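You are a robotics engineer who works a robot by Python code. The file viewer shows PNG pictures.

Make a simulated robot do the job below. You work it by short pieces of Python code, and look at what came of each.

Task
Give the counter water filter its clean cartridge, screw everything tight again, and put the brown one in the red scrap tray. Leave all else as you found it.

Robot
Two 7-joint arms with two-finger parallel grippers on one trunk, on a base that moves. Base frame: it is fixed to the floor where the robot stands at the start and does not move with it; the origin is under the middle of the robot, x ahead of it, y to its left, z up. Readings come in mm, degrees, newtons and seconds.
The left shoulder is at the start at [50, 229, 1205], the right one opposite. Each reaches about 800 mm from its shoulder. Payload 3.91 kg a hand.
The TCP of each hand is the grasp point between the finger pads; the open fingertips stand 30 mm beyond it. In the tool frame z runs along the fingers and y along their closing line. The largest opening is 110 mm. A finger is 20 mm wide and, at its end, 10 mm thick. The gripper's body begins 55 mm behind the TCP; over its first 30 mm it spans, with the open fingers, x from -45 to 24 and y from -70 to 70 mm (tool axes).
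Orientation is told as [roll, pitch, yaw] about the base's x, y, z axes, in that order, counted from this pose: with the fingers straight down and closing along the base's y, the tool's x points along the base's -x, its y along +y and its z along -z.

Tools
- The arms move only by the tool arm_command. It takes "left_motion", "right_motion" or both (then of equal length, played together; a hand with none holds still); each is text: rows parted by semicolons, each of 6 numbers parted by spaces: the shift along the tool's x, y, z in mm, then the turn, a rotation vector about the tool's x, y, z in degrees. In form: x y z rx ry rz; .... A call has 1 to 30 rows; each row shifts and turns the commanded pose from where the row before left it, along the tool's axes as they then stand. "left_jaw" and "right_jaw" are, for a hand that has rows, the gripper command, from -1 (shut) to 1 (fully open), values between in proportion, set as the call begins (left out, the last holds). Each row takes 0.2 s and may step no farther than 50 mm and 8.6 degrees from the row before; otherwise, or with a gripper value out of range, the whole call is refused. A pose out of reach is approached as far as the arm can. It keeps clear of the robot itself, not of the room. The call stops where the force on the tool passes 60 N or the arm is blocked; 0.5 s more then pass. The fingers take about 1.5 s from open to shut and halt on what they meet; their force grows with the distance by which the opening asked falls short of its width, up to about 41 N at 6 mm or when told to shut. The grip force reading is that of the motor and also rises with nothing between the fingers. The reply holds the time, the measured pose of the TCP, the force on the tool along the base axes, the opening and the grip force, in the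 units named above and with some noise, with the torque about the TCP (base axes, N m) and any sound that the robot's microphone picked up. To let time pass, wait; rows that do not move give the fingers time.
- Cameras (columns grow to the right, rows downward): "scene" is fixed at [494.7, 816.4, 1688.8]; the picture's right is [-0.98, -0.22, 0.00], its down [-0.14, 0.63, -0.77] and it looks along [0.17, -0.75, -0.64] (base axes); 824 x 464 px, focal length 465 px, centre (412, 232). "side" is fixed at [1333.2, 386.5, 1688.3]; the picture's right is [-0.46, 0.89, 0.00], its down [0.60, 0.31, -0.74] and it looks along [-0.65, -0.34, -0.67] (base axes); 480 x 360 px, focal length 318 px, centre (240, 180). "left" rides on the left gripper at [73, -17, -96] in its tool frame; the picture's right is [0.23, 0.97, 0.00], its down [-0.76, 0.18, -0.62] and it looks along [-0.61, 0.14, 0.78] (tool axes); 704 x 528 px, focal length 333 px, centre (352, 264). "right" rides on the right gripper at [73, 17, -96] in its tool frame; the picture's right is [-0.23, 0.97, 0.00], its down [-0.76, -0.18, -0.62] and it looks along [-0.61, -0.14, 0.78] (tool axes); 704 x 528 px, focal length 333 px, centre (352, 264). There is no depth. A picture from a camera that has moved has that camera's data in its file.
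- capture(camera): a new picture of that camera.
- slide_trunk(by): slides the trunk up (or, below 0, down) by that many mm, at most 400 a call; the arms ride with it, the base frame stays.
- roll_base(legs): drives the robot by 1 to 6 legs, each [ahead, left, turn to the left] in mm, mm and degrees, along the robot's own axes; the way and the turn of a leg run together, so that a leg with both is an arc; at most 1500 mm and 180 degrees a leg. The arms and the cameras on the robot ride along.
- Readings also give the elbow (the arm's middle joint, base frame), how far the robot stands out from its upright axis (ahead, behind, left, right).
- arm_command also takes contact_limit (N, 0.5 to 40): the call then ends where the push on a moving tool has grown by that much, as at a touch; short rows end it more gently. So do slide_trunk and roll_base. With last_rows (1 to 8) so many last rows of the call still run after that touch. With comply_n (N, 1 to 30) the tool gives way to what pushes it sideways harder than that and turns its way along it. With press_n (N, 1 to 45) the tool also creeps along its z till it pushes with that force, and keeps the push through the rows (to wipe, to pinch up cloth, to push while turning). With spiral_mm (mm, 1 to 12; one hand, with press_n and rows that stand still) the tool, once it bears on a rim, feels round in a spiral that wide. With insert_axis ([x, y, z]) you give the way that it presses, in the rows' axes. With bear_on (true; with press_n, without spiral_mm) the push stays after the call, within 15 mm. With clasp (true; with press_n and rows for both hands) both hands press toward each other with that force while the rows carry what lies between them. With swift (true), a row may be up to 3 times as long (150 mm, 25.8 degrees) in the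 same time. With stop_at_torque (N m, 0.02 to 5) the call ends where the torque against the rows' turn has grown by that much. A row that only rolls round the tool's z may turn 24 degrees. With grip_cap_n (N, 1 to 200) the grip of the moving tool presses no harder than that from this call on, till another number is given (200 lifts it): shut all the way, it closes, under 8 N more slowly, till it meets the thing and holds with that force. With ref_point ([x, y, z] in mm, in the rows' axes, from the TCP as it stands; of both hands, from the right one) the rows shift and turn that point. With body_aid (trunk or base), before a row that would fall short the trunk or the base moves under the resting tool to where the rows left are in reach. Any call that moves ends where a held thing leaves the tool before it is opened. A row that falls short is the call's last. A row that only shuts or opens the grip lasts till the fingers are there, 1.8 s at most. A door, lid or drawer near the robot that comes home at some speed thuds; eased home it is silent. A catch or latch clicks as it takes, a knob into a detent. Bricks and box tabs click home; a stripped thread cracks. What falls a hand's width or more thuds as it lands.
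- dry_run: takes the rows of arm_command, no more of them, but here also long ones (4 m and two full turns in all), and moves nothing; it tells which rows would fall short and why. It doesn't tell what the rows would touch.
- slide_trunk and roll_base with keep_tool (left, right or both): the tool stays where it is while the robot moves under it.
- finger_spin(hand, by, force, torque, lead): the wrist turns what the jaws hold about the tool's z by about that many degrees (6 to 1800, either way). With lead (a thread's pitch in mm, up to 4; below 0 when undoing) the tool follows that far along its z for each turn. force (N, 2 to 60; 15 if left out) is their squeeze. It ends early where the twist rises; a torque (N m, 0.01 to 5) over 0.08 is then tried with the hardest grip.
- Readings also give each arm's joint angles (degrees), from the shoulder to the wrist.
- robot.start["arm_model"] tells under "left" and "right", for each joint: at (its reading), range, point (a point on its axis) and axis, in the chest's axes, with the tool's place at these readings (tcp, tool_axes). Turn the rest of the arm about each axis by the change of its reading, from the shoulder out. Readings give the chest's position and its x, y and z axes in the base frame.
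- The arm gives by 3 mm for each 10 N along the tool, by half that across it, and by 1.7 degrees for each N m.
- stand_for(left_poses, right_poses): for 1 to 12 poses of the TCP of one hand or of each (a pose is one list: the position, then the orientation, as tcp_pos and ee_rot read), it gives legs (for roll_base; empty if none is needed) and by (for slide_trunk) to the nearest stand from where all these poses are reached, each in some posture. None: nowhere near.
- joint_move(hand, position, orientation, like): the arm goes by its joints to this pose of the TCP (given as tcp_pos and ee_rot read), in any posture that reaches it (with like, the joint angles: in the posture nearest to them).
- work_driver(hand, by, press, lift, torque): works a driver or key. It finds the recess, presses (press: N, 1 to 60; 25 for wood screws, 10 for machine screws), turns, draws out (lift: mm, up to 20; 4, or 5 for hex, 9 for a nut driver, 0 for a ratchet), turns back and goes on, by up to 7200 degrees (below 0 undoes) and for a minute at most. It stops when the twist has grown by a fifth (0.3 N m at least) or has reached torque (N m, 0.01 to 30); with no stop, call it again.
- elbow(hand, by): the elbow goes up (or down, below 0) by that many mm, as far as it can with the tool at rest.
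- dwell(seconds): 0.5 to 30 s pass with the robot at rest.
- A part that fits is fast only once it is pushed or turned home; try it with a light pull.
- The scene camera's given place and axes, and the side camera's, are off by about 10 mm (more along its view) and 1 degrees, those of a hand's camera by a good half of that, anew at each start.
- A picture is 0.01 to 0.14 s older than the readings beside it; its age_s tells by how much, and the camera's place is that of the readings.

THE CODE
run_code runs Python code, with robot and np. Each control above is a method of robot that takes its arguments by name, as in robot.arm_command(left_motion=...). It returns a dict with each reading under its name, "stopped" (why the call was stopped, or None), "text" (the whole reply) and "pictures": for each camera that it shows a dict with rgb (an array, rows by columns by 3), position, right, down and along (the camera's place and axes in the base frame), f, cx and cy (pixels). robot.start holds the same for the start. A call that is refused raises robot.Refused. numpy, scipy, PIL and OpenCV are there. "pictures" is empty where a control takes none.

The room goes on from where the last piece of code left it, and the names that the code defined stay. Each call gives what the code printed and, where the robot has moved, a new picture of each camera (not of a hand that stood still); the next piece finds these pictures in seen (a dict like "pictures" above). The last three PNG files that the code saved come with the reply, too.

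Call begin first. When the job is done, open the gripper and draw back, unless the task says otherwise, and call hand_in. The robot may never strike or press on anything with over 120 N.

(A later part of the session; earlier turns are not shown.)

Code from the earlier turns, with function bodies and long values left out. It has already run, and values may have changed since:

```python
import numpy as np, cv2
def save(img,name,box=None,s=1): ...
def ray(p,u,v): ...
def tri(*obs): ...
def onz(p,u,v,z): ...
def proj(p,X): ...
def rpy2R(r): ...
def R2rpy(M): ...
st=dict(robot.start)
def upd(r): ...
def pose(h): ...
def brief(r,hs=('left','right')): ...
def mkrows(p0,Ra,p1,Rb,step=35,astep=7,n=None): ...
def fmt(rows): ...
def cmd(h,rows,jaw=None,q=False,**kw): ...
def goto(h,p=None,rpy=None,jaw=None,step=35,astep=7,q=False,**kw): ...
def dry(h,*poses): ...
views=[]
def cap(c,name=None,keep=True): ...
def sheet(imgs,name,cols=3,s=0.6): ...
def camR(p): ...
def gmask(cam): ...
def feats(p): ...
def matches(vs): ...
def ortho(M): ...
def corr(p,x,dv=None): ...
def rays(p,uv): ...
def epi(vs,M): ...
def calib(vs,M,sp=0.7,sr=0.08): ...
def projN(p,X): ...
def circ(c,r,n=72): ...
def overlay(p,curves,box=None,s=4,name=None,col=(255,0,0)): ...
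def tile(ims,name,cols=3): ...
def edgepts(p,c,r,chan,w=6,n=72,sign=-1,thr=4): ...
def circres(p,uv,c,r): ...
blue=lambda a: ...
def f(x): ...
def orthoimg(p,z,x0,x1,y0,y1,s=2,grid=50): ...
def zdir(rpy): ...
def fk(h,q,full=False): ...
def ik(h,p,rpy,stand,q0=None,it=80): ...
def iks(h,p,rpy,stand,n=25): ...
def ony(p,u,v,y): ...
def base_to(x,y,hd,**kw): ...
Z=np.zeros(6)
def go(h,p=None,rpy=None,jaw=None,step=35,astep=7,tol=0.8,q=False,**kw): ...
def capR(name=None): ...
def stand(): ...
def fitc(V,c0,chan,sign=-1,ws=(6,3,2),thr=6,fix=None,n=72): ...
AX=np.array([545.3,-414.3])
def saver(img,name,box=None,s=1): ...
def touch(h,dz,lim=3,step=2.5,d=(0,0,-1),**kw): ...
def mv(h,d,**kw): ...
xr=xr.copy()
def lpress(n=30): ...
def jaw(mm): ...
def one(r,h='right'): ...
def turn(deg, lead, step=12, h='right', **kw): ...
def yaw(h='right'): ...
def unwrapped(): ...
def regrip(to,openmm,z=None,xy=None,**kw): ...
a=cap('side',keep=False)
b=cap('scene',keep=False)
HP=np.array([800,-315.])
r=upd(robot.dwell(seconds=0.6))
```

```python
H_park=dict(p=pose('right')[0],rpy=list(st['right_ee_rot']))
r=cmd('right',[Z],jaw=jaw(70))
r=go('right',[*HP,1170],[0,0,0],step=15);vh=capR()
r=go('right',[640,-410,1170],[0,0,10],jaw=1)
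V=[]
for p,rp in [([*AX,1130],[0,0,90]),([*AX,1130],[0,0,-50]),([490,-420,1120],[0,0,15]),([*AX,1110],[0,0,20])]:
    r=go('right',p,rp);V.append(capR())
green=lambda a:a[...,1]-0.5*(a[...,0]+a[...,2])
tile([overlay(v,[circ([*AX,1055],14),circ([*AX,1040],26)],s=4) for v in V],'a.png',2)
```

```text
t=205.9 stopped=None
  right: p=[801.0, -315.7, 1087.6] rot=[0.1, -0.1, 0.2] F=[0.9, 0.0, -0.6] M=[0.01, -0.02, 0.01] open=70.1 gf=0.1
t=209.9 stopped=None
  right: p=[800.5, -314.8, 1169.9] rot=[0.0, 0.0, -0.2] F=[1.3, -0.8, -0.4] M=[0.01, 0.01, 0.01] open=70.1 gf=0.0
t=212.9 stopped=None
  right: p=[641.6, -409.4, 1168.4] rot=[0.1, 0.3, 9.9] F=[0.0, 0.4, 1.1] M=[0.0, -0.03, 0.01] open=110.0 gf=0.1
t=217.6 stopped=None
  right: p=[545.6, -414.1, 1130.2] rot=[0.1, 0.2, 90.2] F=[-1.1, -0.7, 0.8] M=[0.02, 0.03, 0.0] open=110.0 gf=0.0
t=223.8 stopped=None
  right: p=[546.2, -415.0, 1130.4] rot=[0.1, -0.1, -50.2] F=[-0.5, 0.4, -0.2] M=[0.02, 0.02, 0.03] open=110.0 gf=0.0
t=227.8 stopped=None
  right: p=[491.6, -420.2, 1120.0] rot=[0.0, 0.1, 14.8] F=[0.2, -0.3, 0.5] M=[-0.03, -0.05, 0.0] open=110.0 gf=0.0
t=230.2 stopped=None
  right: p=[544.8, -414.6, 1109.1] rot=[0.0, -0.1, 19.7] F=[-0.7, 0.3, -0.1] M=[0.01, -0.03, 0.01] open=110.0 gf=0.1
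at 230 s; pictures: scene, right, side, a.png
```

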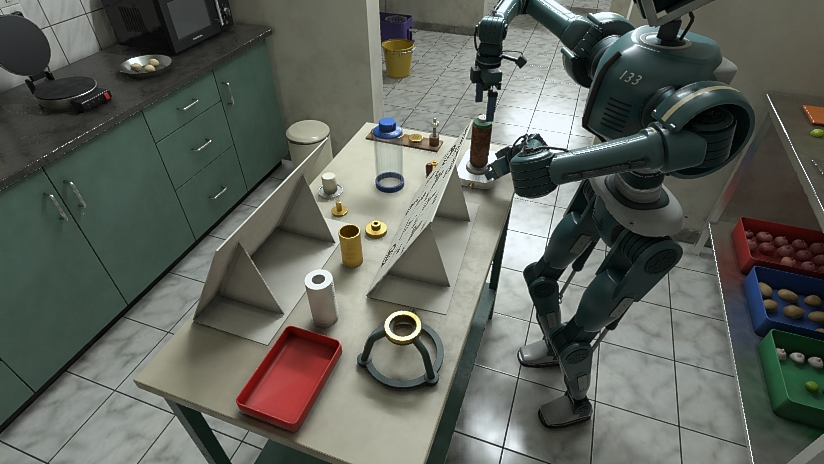

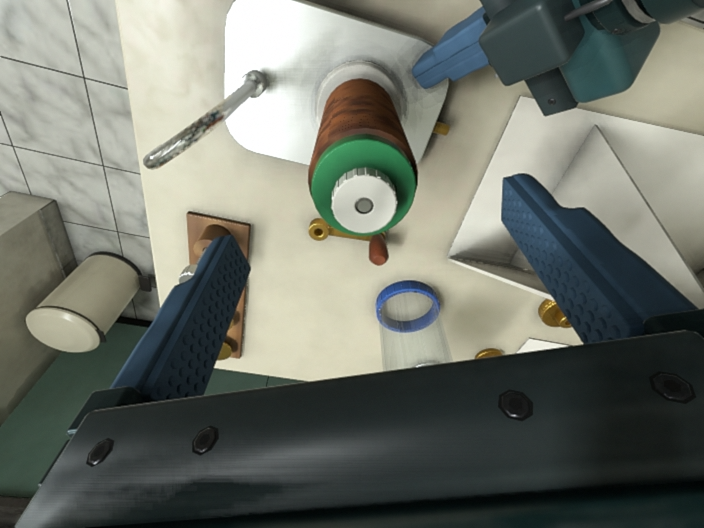

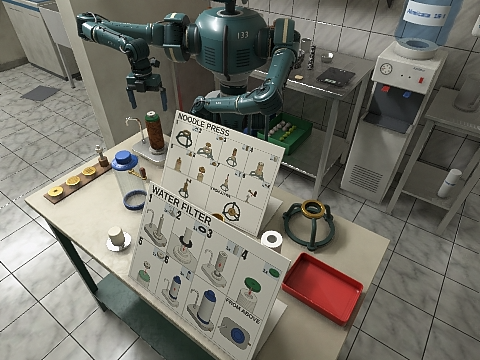

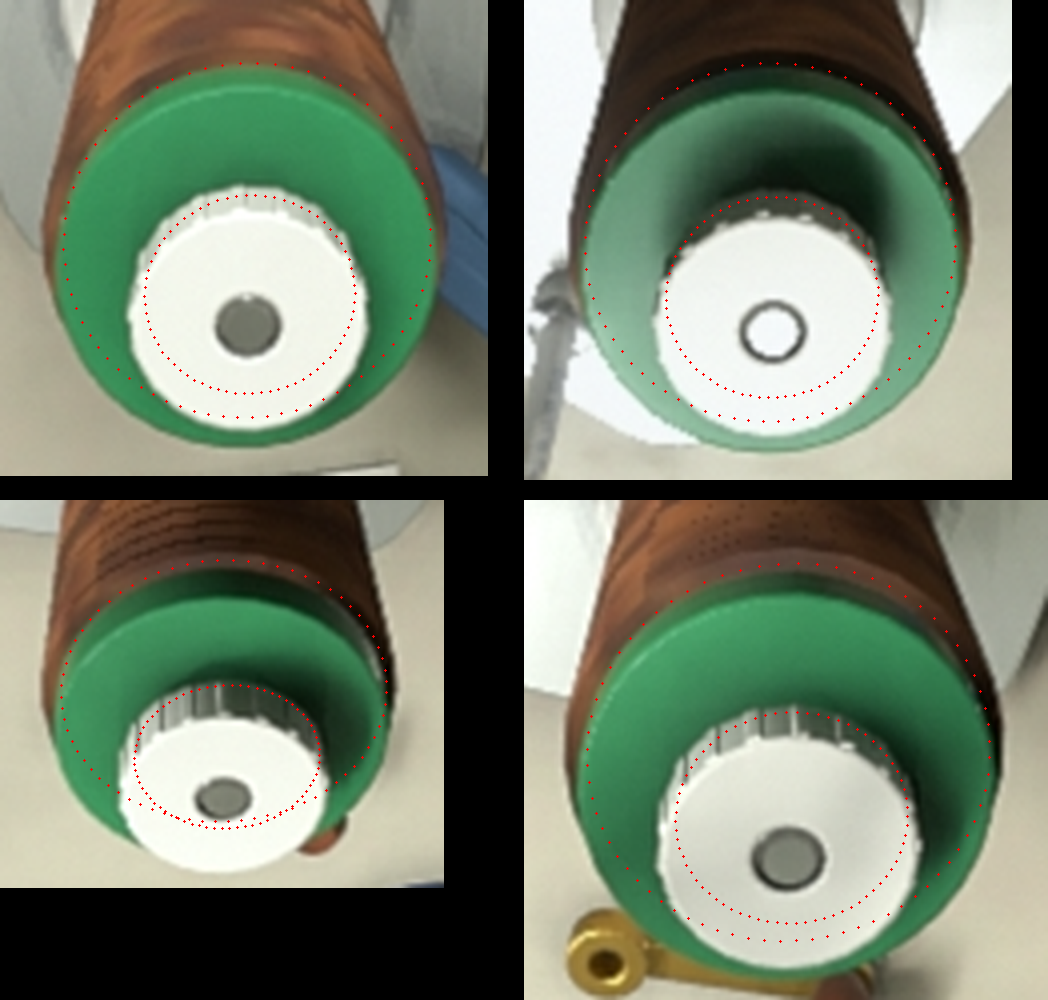

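```python
gray=lambda a:a.mean(-1)
red=lambda a:a[...,0]
nut=fitc(V,[*AX,1064,15],red,thr=10,ws=(3,2,2))
hole=fitc(V,[*AX,1064,4.2],red,sign=1,thr=10,ws=(2.5,2,2),n=36)
for v in V: fitc([v],hole,red,sign=1,thr=10,ws=(2,2),n=36,fix=[2,3])
disc=fitc(V,[*AX,1048,26],lambda a:a[...,1]-a[...,0],thr=4,ws=(3,2,2))
tile([overlay(v,[circ(nut[:3],nut[3]),circ(hole[:3],hole[3],24),circ(disc[:3],disc[3])],s=4) for v in V],'a.png',2)
r=cmd('right',[Z],jaw=-1,q=True)
r=go('right',[*AX,1101],[0,0,20])
r=touch('right',14,3,1.0)
NT=pose('right')[0][2]-30;print('nut top',NT)
r=mv('right',[0,0,15])
```

```text
fit [ 545.54 -414.83 1063.52   15.04] med 0.22 [67, 72, 70, 69]
fit [ 545.57 -414.79 1063.75    4.25] med 0.16 [36, 36, 36, 36]
fit [ 545.69 -414.57 1063.75    4.25] med 0.01 [36]
fit [ 545.33 -414.53 1063.75    4.25] med 0.11 [36]
fit [ 545.65 -415.13 1063.75    4.25] med 0.06 [36]
fit [ 545.55 -414.92 1063.75    4.25] med 0.01 [36]
fit [ 545.6  -414.77 1049.31   25.86] med 0.2 [56, 72, 56, 68]
t=234.3 stopped=None
  right: p=[545.3, -415.2, 1099.5] rot=[0.0, -0.2, 19.9] F=[0.5, 0.2, 0.7] M=[-0.02, -0.01, -0.01] open=0.0 gf=31.8
t=237.0 stopped=stopped in row 11 (right hand): the force on the tool changed by as much as was asked; the commanded pose now lies on the row's line, as far along as the tool got
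  right: p=[544.7, -416.3, 1091.7] rot=[0.0, -0.2, 19.9] F=[0.1, -0.3, 0.7] M=[-0.03, 0.0, -0.02] open=0.0 gf=32.1
nut top 1061.7
t=237.6 stopped=None
  right: p=[545.1, -416.1, 1106.6] rot=[0.0, -0.2, 19.9] F=[0.1, -0.1, -0.1] M=[-0.01, -0.01, 0.03] open=0.0 gf=31.9
at 238 s; pictures: scene, right, side, a.png
```

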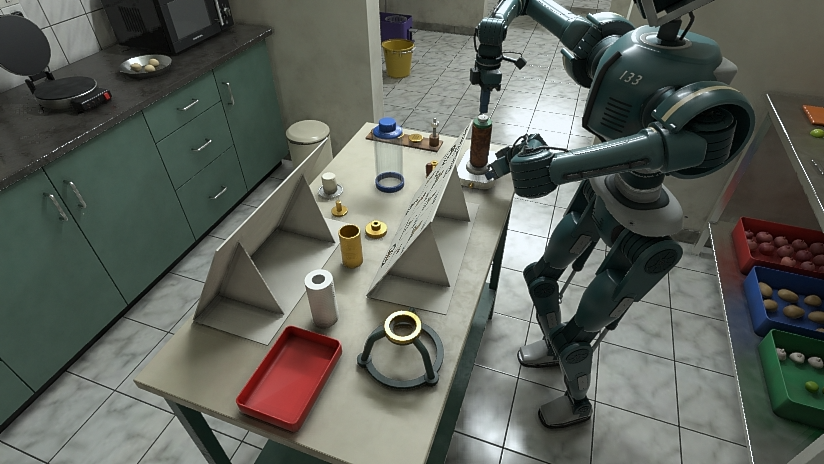

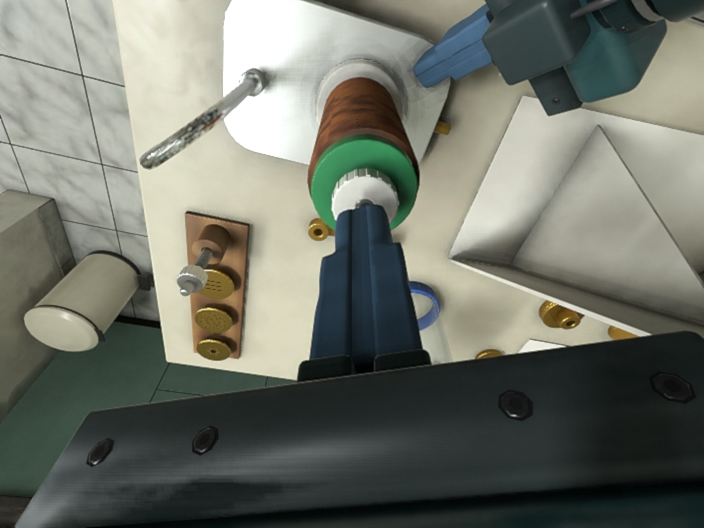

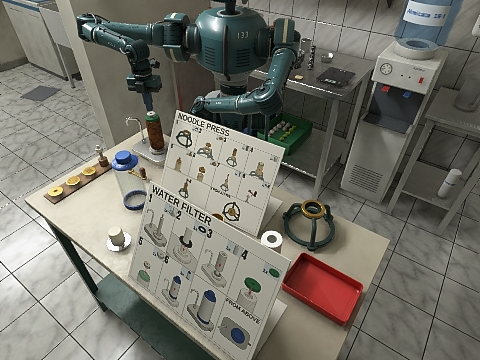

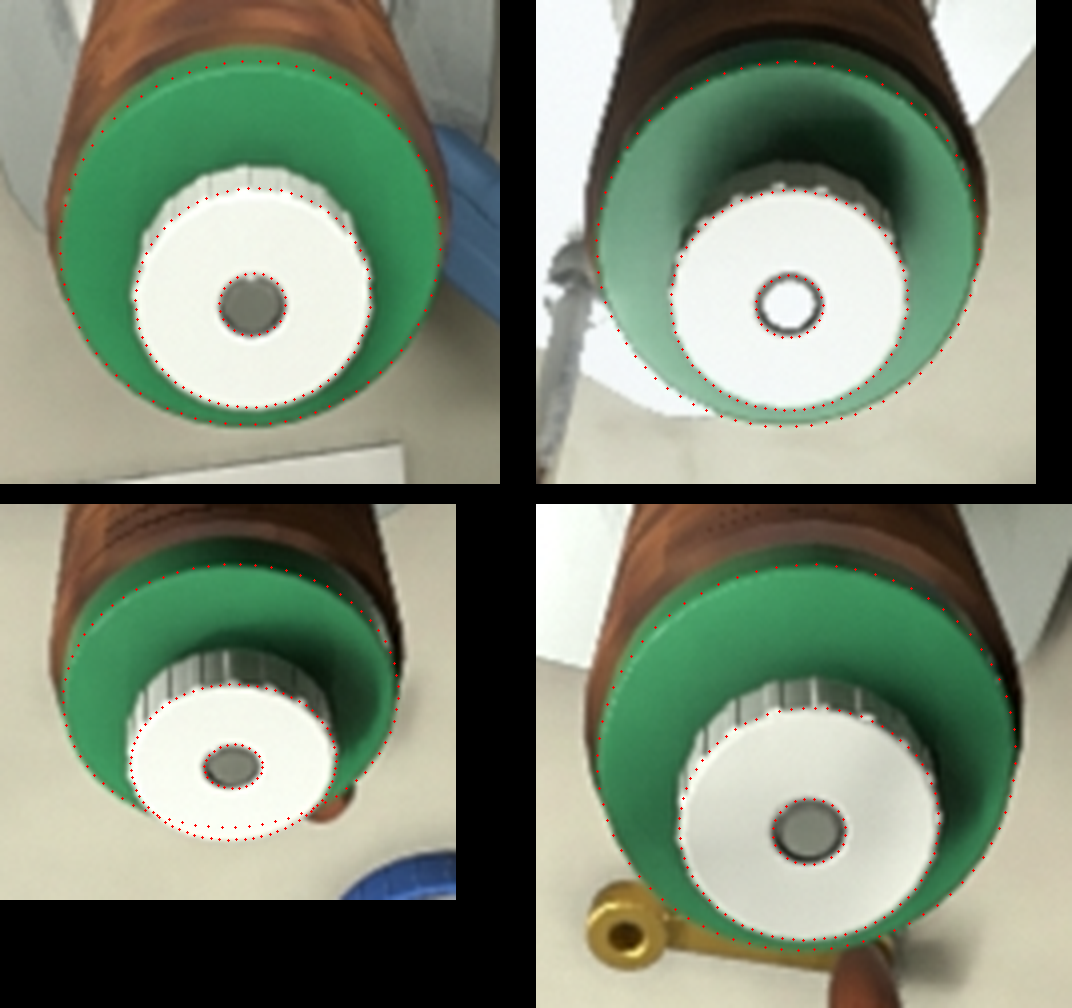

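```python
for v in V: print((v['R'].T@(views[0]['position']*0+ (v['position']-camR(v)@xr[:3]) -v['tcp'])).round(1))
AX=np.array([545.55,-414.8])
r=cmd('right',[Z],jaw=jaw(46),q=True)
r=go('right',[*AX,1100],[0,0,-60])
r=go('right',[*AX,1082.5],[0,0,-60],step=5,tol=0.6,contact_limit=5)
r=cmd('right',[Z],jaw=-1,q=True);r=cmd('right',[Z]*2,q=True);one(r)
y0=unwrapped();N_tight=dict(p=pose('right')[0],v=cap('right'))
for i in range(14):
    r=cmd('right',[[0,0,0,0,0,-(1 if i<4 else 3)]],q=True);one(r)
    if r['stopped'] or abs(r['right_moment'][2])>1.2: break
```

```text
[ 73.4  16.2 -96. ]
[ 72.9  17.6 -94.9]
[ 72.4  17.1 -95.2]
[ 72.5  16.3 -96.3]
t=242.9 stopped=None
  right: p=[544.7, -415.1, 1100.7] rot=[-0.3, -0.1, -60.2] F=[0.4, 0.6, -0.3] M=[0.0, 0.01, 0.01] open=45.8 gf=0.0
t=244.6 stopped=None
  right: p=[545.7, -414.5, 1082.4] rot=[0.0, 0.1, -60.1] F=[-0.2, 0.1, 0.4] M=[-0.02, 0.03, 0.03] open=45.8 gf=0.0
p=[545.1, -414.6, 1081.4] rot=[0.0, 0.1, -59.9] F=[-0.6, -1.3, -0.2] M=[-0.03, 0.07, 0.01] o=28.9 LF=[-1.5, 4.3, 30.5]   []
p=[545.1, -414.6, 1081.4] rot=[0.0, 0.1, -59.3] F=[-1.5, -0.7, 0.1] M=[0.06, 0.05, -0.19] o=28.9 LF=[-0.3, 3.9, 31.0]   []
p=[545.1, -414.6, 1081.4] rot=[0.1, 0.1, -58.2] F=[-3.2, -0.1, -0.5] M=[0.02, 0.05, -0.13] o=28.9 LF=[-0.8, 4.3, 31.2]   []
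p=[545.1, -414.6, 1081.4] rot=[0.0, 0.1, -57.3] F=[-3.4, -1.0, -0.5] M=[0.05, 0.07, -0.17] o=28.9 LF=[-0.1, 3.6, 30.0]   []
p=[545.0, -414.6, 1081.4] rot=[0.0, 0.1, -56.1] F=[-2.2, -0.7, -0.7] M=[0.02, 0.08, -0.15] o=28.9 LF=[-1.0, 3.5, 30.2]   []
p=[545.0, -414.6, 1081.4] rot=[0.0, 0.2, -53.4] F=[-4.5, -1.0, 0.1] M=[0.07, 0.02, -0.17] o=28.9 LF=[-1.1, 4.1, 30.0]   []
p=[545.0, -414.6, 1081.4] rot=[0.0, 0.1, -50.1] F=[-5.2, -1.5, -0.2] M=[0.06, 0.03, -0.19] o=28.9 LF=[-0.5, 4.3, 31.3]   []
p=[545.0, -414.6, 1081.4] rot=[-0.1, 0.1, -47.4] F=[-4.7, -0.7, 0.8] M=[0.0, 0.01, -0.2] o=28.9 LF=[0.1, 3.6, 30.8]   []
p=[545.0, -414.7, 1081.4] rot=[0.0, 0.2, -44.3] F=[-5.2, -0.6, 0.5] M=[0.04, -0.01, -0.17] o=28.9 LF=[0.2, 3.9, 30.2]   []
p=[545.0, -414.7, 1081.4] rot=[0.0, 0.1, -41.2] F=[-4.3, -1.1, -0.1] M=[0.05, 0.0, -0.18] o=28.9 LF=[0.0, 4.4, 31.4]   []
p=[545.0, -414.7, 1081.4] rot=[0.0, 0.1, -38.4] F=[-4.2, -1.3, 1.1] M=[0.05, 0.02, -0.15] o=28.9 LF=[-0.6, 3.3, 30.1]   []
p=[545.0, -414.7, 1081.5] rot=[0.1, 0.1, -35.2] F=[-4.2, -1.2, 0.1] M=[0.03, 0.01, -0.19] o=28.9 LF=[-0.9, 3.6, 30.3]   []
p=[545.0, -414.7, 1081.5] rot=[0.0, 0.0, -32.2] F=[-4.9, -0.4, 0.5] M=[0.04, 0.02, -0.14] o=28.9 LF=[-0.9, 4.0, 30.0]   []
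p=[544.9, -414.8, 1081.5] rot=[0.0, 0.2, -29.3] F=[-3.7, 0.0, -0.2] M=[-0.07, -0.02, -0.12] o=28.9 LF=[0.0, 3.4, 29.9]   []
p=[544.9, -414.8, 1081.5] rot=[-0.1, 0.2, -26.4] F=[-3.6, -0.6, -1.7] M=[0.02, 0.0, -0.15] o=28.9 LF=[0.5, 3.9, 30.5]   []
at 253 s; pictures: scene, right, side
```

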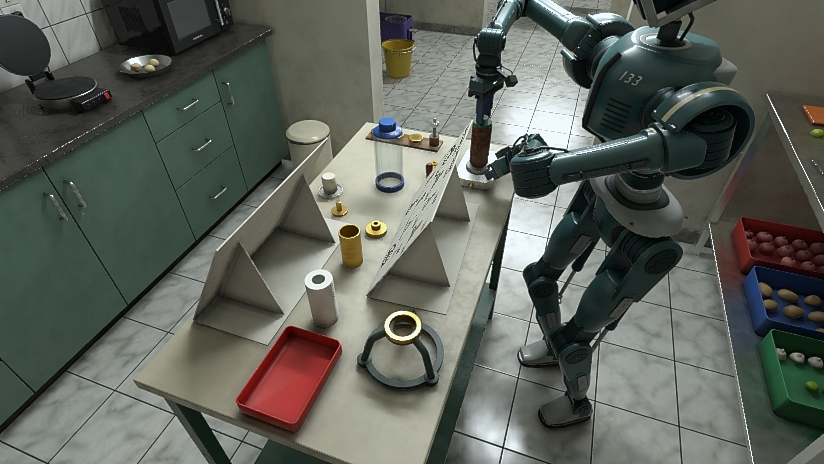

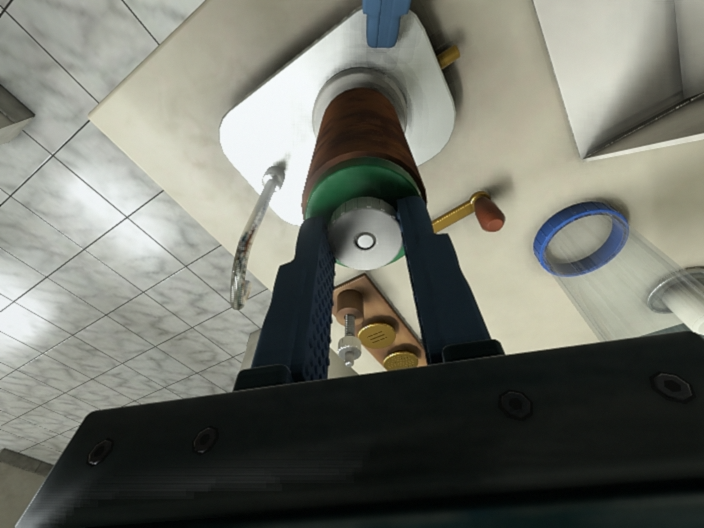

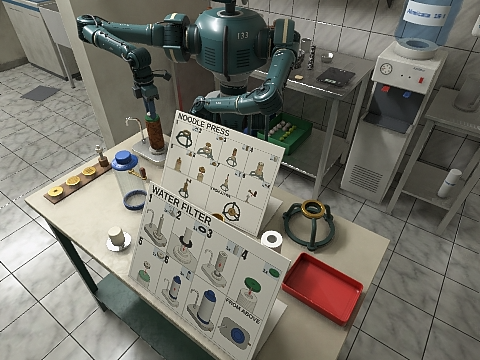

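```python
for i in range(8):
    r=turn(30,1.25)
    if r['stopped'] or np.linalg.norm(r['right_wrist_force'])>14: break
ntot=unwrapped()-y0;print(ntot)
# tool pose from the camera's reported pose
Ms=[(v['R'].T@(v['position']-v['tcp']),v['R'].T@camR(v)) for v in views[9:] if v['cam']=='right']
CP=np.median([m[0] for m in Ms],0);CR=ortho(np.mean([m[1] for m in Ms],0));print(CP,np.std([m[0] for m in Ms],0))
def tp(p=None):
    p=p or cap('right',keep=False);Rt=ortho(camR(p))@CR.T
    return (p['position']-Rt@CP),Rt
for i in range(4):
    p,Rt=tp();print(p.round(2),R2rpy(Rt).round(2))
print(tp(N_tight['v'])[0])
```

```text
p=[544.9, -415.0, 1081.6] rot=[0.0, 0.2, 3.9] F=[-4.3, -0.6, -0.4] M=[0.03, 0.03, -0.09] o=28.9 LF=[0.5, 4.5, 31.5]   []
p=[544.0, -415.1, 1082.3] rot=[-0.1, 0.2, 33.7] F=[-5.4, -0.9, 0.0] M=[-0.01, 0.02, -0.09] o=28.9 LF=[-0.1, 3.7, 30.3]   []
p=[544.2, -415.2, 1082.4] rot=[0.1, 0.2, 64.1] F=[-3.9, -4.3, -0.3] M=[-0.24, -0.04, -0.03] o=28.9 LF=[-1.5, 4.3, 30.2]   []
p=[544.4, -415.3, 1082.5] rot=[0.0, 0.1, 94.2] F=[-4.5, -2.9, 0.6] M=[-0.14, -0.07, -0.05] o=28.9 LF=[-0.2, 3.7, 30.6]   []
p=[545.2, -414.8, 1081.8] rot=[-0.1, 0.0, 124.0] F=[-2.6, -3.0, 0.1] M=[0.04, 0.07, -0.01] o=28.9 LF=[-0.5, 4.8, 30.4]   []
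p=[545.3, -414.6, 1081.9] rot=[-0.1, 0.0, 154.1] F=[-1.4, -3.2, -0.2] M=[0.06, 0.05, -0.06] o=28.9 LF=[-1.2, 3.6, 30.2]   []
p=[545.4, -414.4, 1082.0] rot=[-0.2, 0.0, -176.2] F=[-2.1, -2.9, 4.0] M=[0.07, 0.06, 0.0] o=28.9 LF=[-0.8, 3.8, 30.6]   []
p=[546.1, -413.7, 1082.6] rot=[-0.1, 0.0, -146.0] F=[-2.0, 0.7, 0.4] M=[0.05, 0.07, -0.05] o=28.9 LF=[-0.5, 4.0, 30.1]   []
273.9
[ 72.20586822  17.09240714 -95.84785014] [0.81113547 0.8372864  0.72629829]
[ 546.01 -413.88 1082.14] [-2.0000e-01 -2.0000e-02 -1.4589e+02]
[ 546.01 -413.88 1082.14] [-2.0000e-01 -2.0000e-02 -1.4589e+02]
[ 546.01 -413.88 1082.14] [-2.0000e-01 -2.0000e-02 -1.4589e+02]
[ 546.01 -413.88 1082.14] [-2.0000e-01 -2.0000e-02 -1.4589e+02]
[ 546.35655482 -414.23425133 1082.13574088]
at 261 s; pictures: scene, right, side
```

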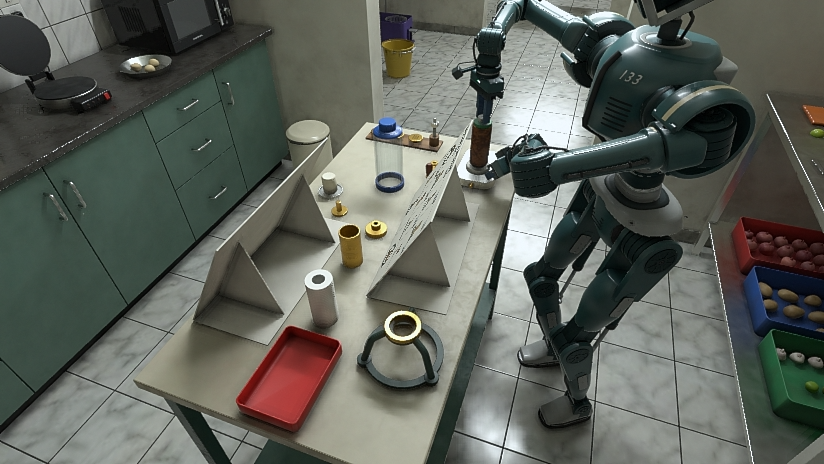

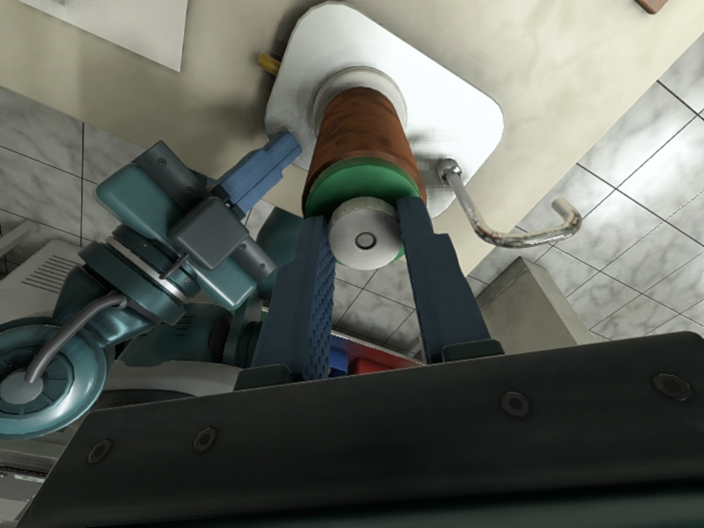

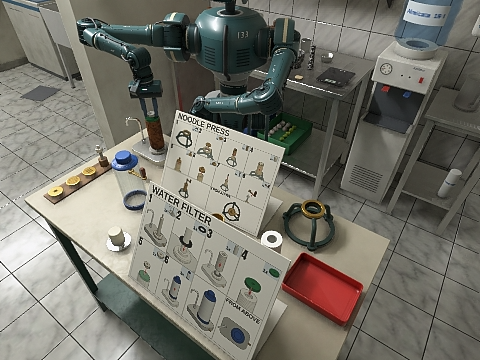

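```python
def fz(n=3):
    r=cmd('right',[Z]*n,q=True);return r['right_mean force'][2]
def nutstroke():
    global ntot
    z=1082+ntot/360*1.25
    r=regrip(-70,42,z);y0=unwrapped()
    mv('right',[0,0,1.3],q=True)
    for k in range(3):
        if fz()<-2.5: break
        mv('right',[0,0,.6],q=True)
    else:
        print('free at grip');return True
    for i in range(5):
        r=turn(58,1.25)
        if r['stopped']: break
        f=fz()
        if f>-1.5:
            mv('right',[0,0,.7],q=True);f=fz()
            if f>-1.5:
                mv('right',[0,0,.8],q=True);f=fz()
                if f>-1.5: ntot+=unwrapped()-y0;print('free',ntot);return True
    ntot+=unwrapped()-y0;print('total',ntot,'f',f);return bool(r['stopped'])
for s_ in range(3):
    if nutstroke(): break
v=capR();save(v['rgb'],'a.png',(290,140,440,290),5)
```

```text
p=[546.0, -415.0, 1083.5] rot=[0.3, -0.1, -70.0] F=[2.1, 1.2, -0.9] M=[0.04, 0.02, 0.02] o=26.7 LF=[-1.5, 3.5, 30.3]   []
p=[546.2, -414.6, 1083.8] rot=[0.3, -0.3, -12.1] F=[3.6, 0.4, -4.8] M=[0.19, 0.0, -0.03] o=26.7 LF=[-1.6, 5.0, 32.2]   []
p=[544.8, -413.7, 1084.1] rot=[0.4, -0.3, 46.0] F=[2.2, 2.2, -2.7] M=[0.28, 0.14, -0.07] o=26.7 LF=[-2.2, 5.1, 31.8]   []
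p=[543.8, -413.8, 1084.2] rot=[0.0, -0.2, 104.0] F=[0.5, 4.3, -5.1] M=[0.02, 0.29, -0.04] o=26.7 LF=[-1.4, 3.0, 30.7]   []
p=[543.7, -415.2, 1084.3] rot=[-0.1, 0.0, 162.1] F=[2.5, 0.7, -5.3] M=[0.0, 0.2, -0.04] o=26.7 LF=[-2.9, 4.8, 32.5]   []
p=[544.0, -414.3, 1084.6] rot=[-0.2, 0.2, -140.1] F=[1.2, -0.9, -3.4] M=[0.01, 0.07, -0.02] o=26.7 LF=[-1.4, 4.2, 31.1]   []
total 563.7 f -2.56
p=[544.8, -414.6, 1085.0] rot=[-0.1, 0.1, -70.2] F=[2.7, 1.4, -0.2] M=[0.08, -0.17, 0.02] o=28.6 LF=[-1.0, 4.0, 32.1]   []
p=[545.0, -414.2, 1085.3] rot=[0.0, 0.0, -11.8] F=[3.0, 1.5, -5.9] M=[-0.01, 0.09, -0.04] o=28.6 LF=[-3.7, 3.9, 29.2]   []
p=[545.4, -413.5, 1083.1] rot=[-0.2, -0.1, 46.3] F=[1.4, 4.3, -7.5] M=[0.06, -0.13, -0.05] o=28.6 LF=[-2.7, 4.0, 29.5]   []
p=[545.0, -413.5, 1083.3] rot=[-0.2, -0.1, 104.0] F=[0.0, 4.1, -7.4] M=[0.09, -0.2, -0.05] o=28.6 LF=[-1.3, 3.1, 31.4]   []
p=[543.8, -415.5, 1085.0] rot=[-0.2, -0.1, 162.1] F=[1.6, 3.5, -7.0] M=[-0.01, 0.07, -0.06] o=28.5 LF=[-2.4, 3.9, 32.0]   []
p=[543.9, -415.9, 1085.2] rot=[-0.2, 0.3, -140.0] F=[0.6, 3.4, -3.3] M=[0.07, 0.03, 0.01] o=28.5 LF=[-2.2, 3.5, 31.3]   []
total 854.0 f -3.07
p=[544.9, -413.8, 1085.4] rot=[0.1, 0.0, -70.0] F=[-0.1, 1.1, -0.3] M=[-0.03, 0.08, -0.03] o=27.5 LF=[-2.8, 3.7, 28.0]   []
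p=[544.9, -414.1, 1085.7] rot=[0.1, 0.0, -11.7] F=[-2.8, 0.9, -6.2] M=[0.03, 0.04, -0.05] o=27.5 LF=[-2.6, 4.3, 29.0]   []
p=[544.3, -414.2, 1085.4] rot=[0.5, 0.0, 46.2] F=[-2.5, 0.2, -6.6] M=[0.03, 0.01, -0.05] o=27.7 LF=[-2.1, 3.3, 29.0]   []
p=[544.4, -414.1, 1085.6] rot=[0.1, 0.1, 104.0] F=[-2.4, -2.3, -3.5] M=[-0.01, 0.1, -0.03] o=27.7 LF=[-0.7, 5.1, 31.1]   []
p=[544.6, -413.9, 1085.8] rot=[0.1, 0.1, 161.9] F=[-0.6, -2.5, -0.3] M=[-0.04, 0.0, -0.01] o=27.6 LF=[-1.0, 4.4, 31.0]   []
p=[544.4, -415.5, 1087.4] rot=[0.1, 0.1, -140.0] F=[0.1, 0.1, -4.7] M=[0.06, -0.03, -0.02] o=26.6 LF=[-1.7, 5.1, 30.9]   []
total 1143.9 f -5.45
at 323 s; pictures: scene, right, side, a.png
```

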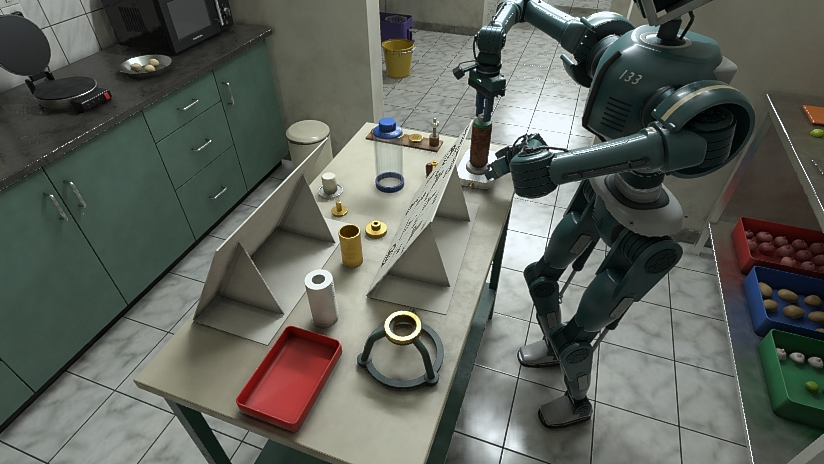

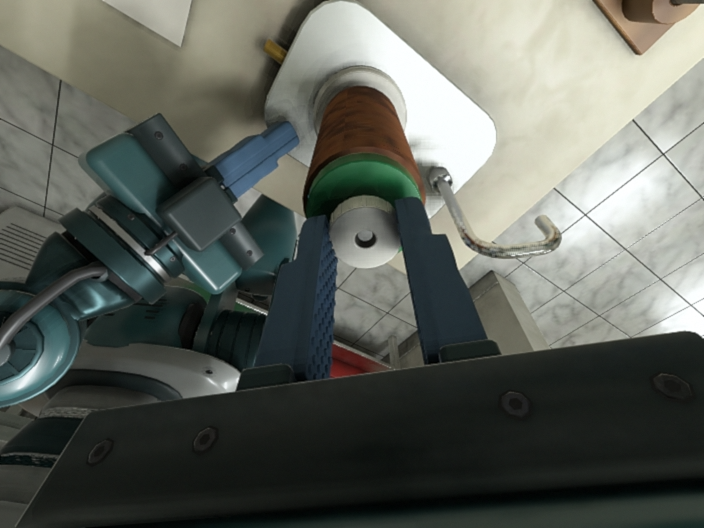

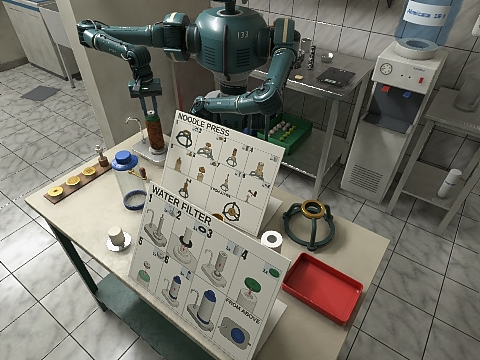

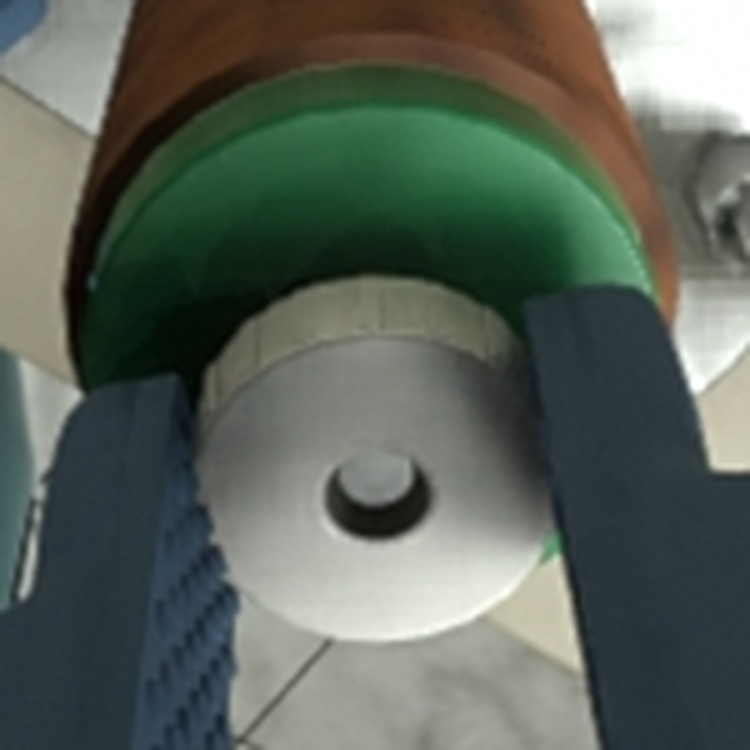

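```python
for s_ in range(4):
    if nutstroke(): break
v=capR();save(v['rgb'],'a.png',(290,140,440,290),5)
```

```text
p=[546.1, -415.8, 1085.0] rot=[-0.2, -0.4, -70.0] F=[-0.7, -0.9, 1.2] M=[-0.05, 0.07, 0.0] o=28.6 LF=[-0.6, 4.1, 31.1]   []
p=[545.9, -414.6, 1086.1] rot=[-0.2, -0.5, -11.8] F=[1.4, -2.6, -4.0] M=[0.05, 0.0, 0.01] o=28.6 LF=[-2.9, 5.1, 32.3]   []
p=[545.5, -413.9, 1084.9] rot=[-0.1, -0.1, 45.8] F=[-0.4, -0.6, -3.7] M=[0.0, 0.03, 0.0] o=28.6 LF=[-0.3, 3.9, 28.7]   []
p=[544.3, -413.8, 1086.2] rot=[-0.3, -0.2, 104.2] F=[-2.3, 4.5, -2.9] M=[0.24, 0.1, -0.01] o=28.6 LF=[-0.2, 4.2, 30.1]   []
p=[543.8, -414.0, 1085.8] rot=[-0.2, -0.1, 162.0] F=[-3.8, 1.2, -0.6] M=[0.09, 0.11, -0.05] o=28.6 LF=[-0.1, 3.2, 29.0]   []
p=[543.4, -415.7, 1087.1] rot=[-0.1, -0.1, -139.7] F=[-5.1, 0.4, -2.9] M=[0.04, 0.06, -0.07] o=28.3 LF=[-0.3, 4.1, 30.6]   []
total 1434.2 f -2.35
p=[544.5, -415.1, 1087.0] rot=[0.4, -0.2, -70.4] F=[-2.3, -0.5, 0.7] M=[0.02, 0.04, -0.04] o=27.8 LF=[-1.3, 3.8, 30.3]   []
p=[545.2, -415.8, 1088.3] rot=[0.3, -0.5, -12.1] F=[1.2, 0.3, -0.3] M=[0.03, -0.01, 0.02] o=27.8 LF=[-0.1, 3.7, 30.9]   []
free 1492.3
at 360 s; pictures: scene, right, side, a.png
```

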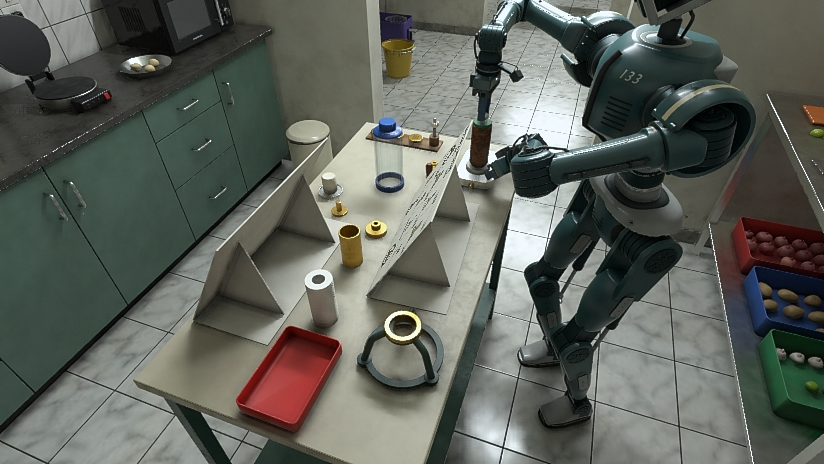

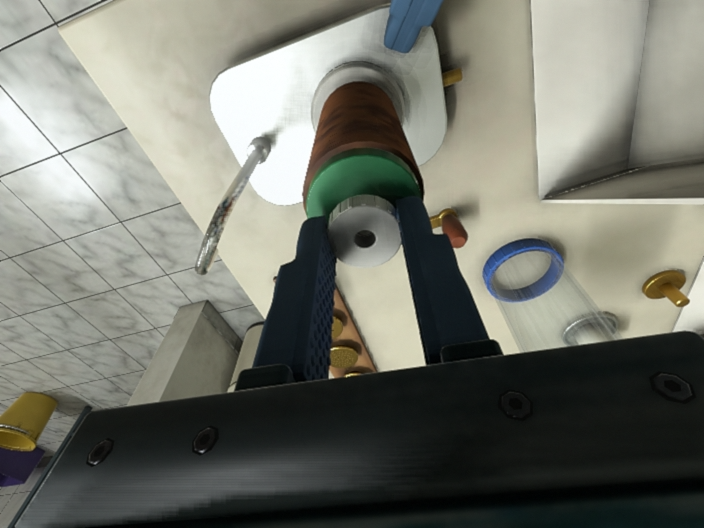

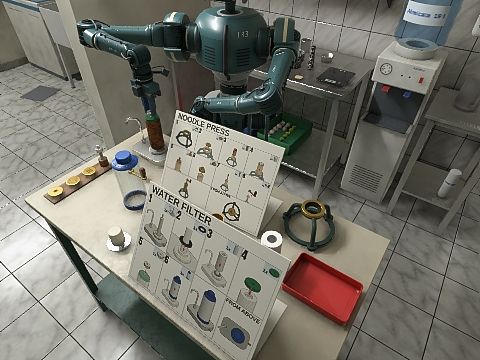

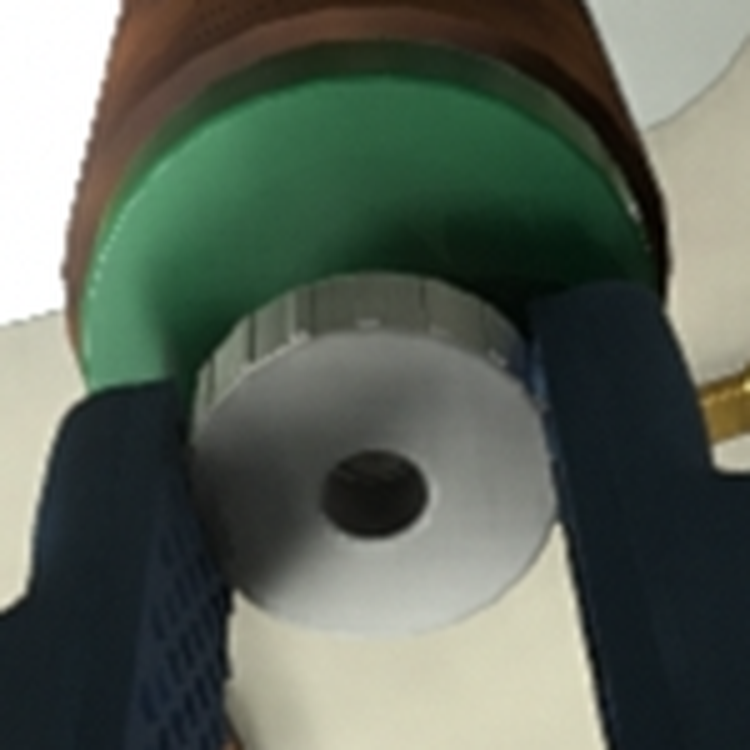

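```python
N_free=dict(p=pose('right')[0],v=capR(),rpy=list(st['right_ee_rot']))
r=touch('right',20,3,1.5,d=(0,0,1))
if not r['stopped']:
    r=go('right',[*AX,1130],None,step=10);v=capR();save(v['rgb'],'a.png',(290,100,440,290),5)
NP=np.array([765,-470.]);DP=np.array([830,-455.])
print(ik('right',[*NP,895],[0,0,0],stand()),ik('right',[*DP,890],[0,0,0],stand()))
dry('right',([680,-460,1130],[0,0,0]),([*NP,1000],[0,0,0]),([*NP,890],[0,0,0]),([*DP,890],[0,0,0]));
```

```text
t=363.1 stopped=None
  right: p=[545.6, -416.7, 1108.6] rot=[0.3, -0.5, -12.3] F=[1.2, 0.1, -0.2] M=[-0.01, 0.0, 0.01] open=27.8 gf=40.8
t=364.9 stopped=None
  right: p=[545.9, -414.6, 1130.5] rot=[0.3, -0.5, -12.3] F=[0.2, -0.8, -0.3] M=[0.0, 0.0, 0.02] open=27.8 gf=41.0
(0.0, array([  83.,   52., -112.,   72.,   95.,  -63.,   40.]), array([ 547., -626., 1222.])) (0.0, array([  79.,   38., -108.,   44.,  102.,  -66.,   25.]), array([ 572., -556., 1196.]))
every row is in reach
at 365 s; pictures: scene, right, side, a.png
```

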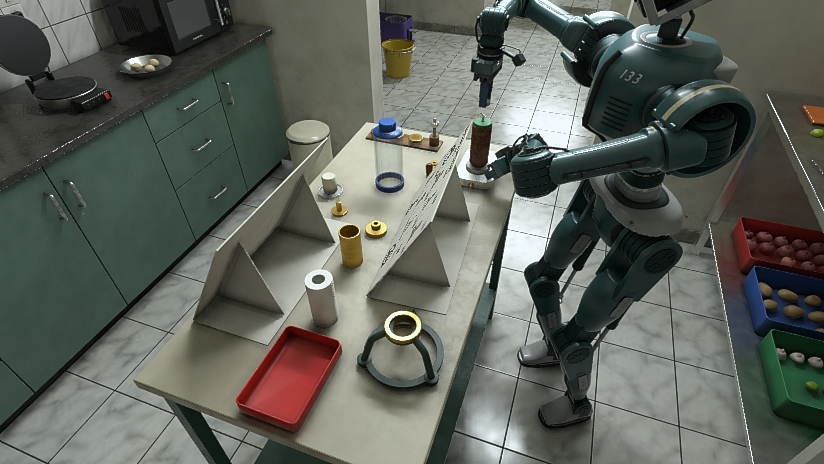

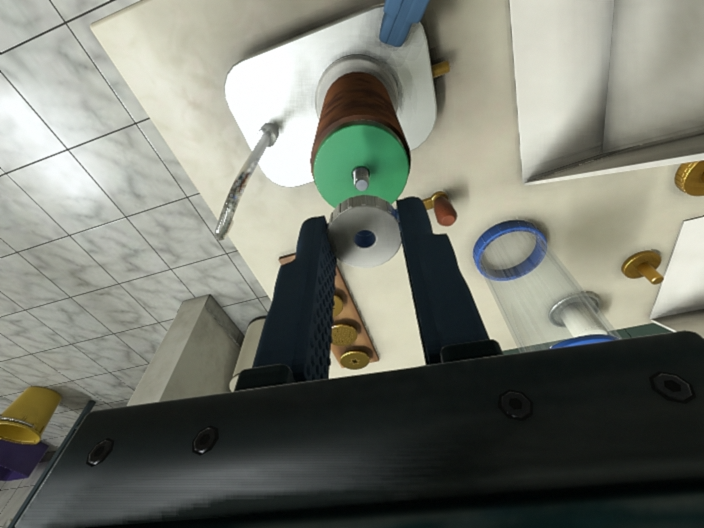

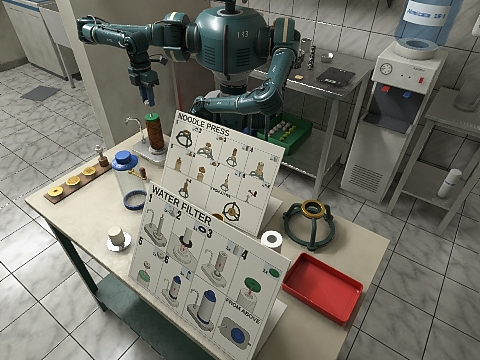

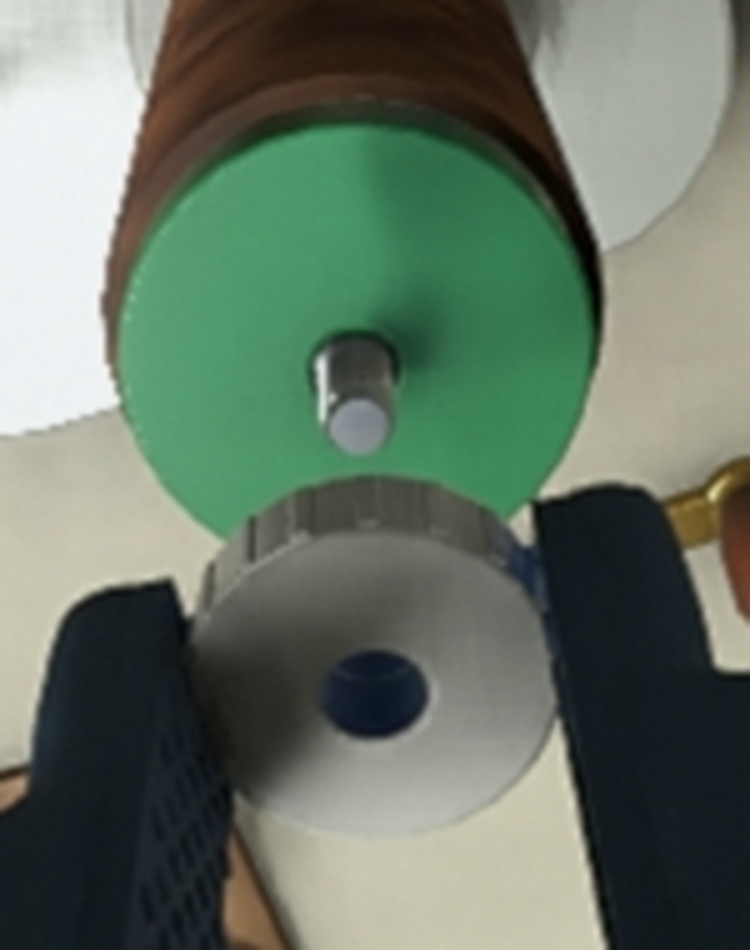

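```python
NP=np.array([765,-462.])
r=go('right',[690,-460,1130],[0,0,0],step=25)
r=go('right',[*NP,1060],[0,0,0],step=20)
r=go('right',[*NP,960],[0,0,0],step=12,contact_limit=6)
print(r['right_elbow'],r['right_joint angles'])
```

```text
t=368.5 stopped=None
  right: p=[690.2, -460.2, 1130.0] rot=[0.0, -0.1, 0.1] F=[0.4, 0.4, 0.3] M=[0.04, -0.02, -0.01] open=27.8 gf=41.3
t=371.8 stopped=None
  right: p=[767.1, -462.5, 1059.7] rot=[0.2, 0.3, 0.0] F=[0.7, 0.4, 0.4] M=[-0.02, 0.01, -0.01] open=27.8 gf=41.1
t=377.9 stopped=None
  right: p=[764.9, -464.1, 960.1] rot=[0.0, -0.1, 0.1] F=[-0.2, 0.2, -0.1] M=[0.02, 0.05, 0.0] open=27.8 gf=41.1
[539.8, -638.3, 1246.3] [89.9, 54.9, -109.4, 77.7, 94.4, -71.0, 41.7]
at 378 s; pictures: scene, right, side
```

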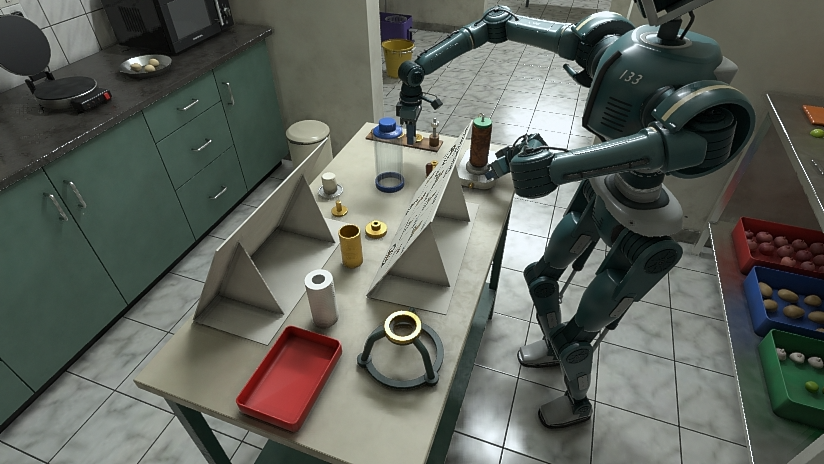

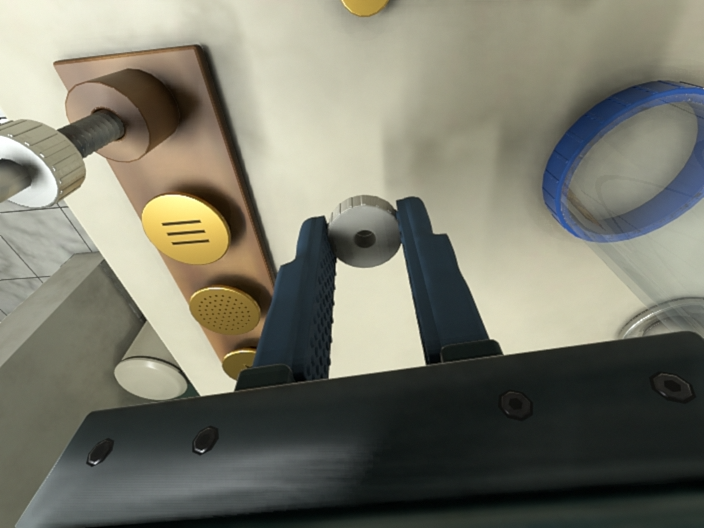

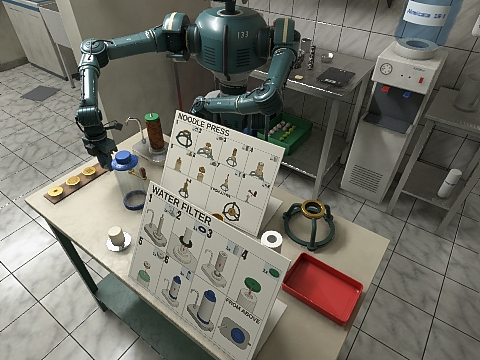

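```python
r=go('right',[*NP,906],[0,0,0],step=8,contact_limit=5)
r=touch('right',18,2.5,1.0)
N_park=dict(p=pose('right')[0],rpy=list(st['right_ee_rot']),v=capR())
if r['stopped'] and pose('right')[0][2]<900:
    r=cmd('right',[Z],jaw=jaw(48),q=True)
    r=go('right',[*NP,950],[0,0,0],step=10,contact_limit=5);v=capR()
    print(fitc([v],[*NP,N_park['p'][2]-19,15.04],red,sign=0,fix=[2,3]))
```

```text
t=382.4 stopped=None
  right: p=[765.2, -462.0, 905.2] rot=[-0.1, -0.1, 0.4] F=[-0.4, 0.7, 0.0] M=[-0.02, 0.01, -0.01] open=27.8 gf=41.1
t=385.8 stopped=stopped in row 14 (right hand): the force on the tool changed by as much as was asked; the commanded pose now lies on the row's line, as far along as the tool got
  right: p=[765.1, -462.8, 894.2] rot=[-0.1, -0.1, 0.4] F=[-1.1, -0.5, -0.1] M=[-0.05, 0.02, 0.01] open=27.8 gf=40.9
t=391.1 stopped=None
  right: p=[764.9, -461.6, 950.2] rot=[0.3, -0.4, -0.1] F=[-0.8, -1.1, 1.1] M=[-0.01, 0.04, -0.01] open=47.6 gf=0.1
fit [ 764.12 -463.8   875.2    15.04] med 0.21 [65]
[ 764.11520077 -463.7960493   875.2          15.04      ]
at 391 s; pictures: scene, right, side
```

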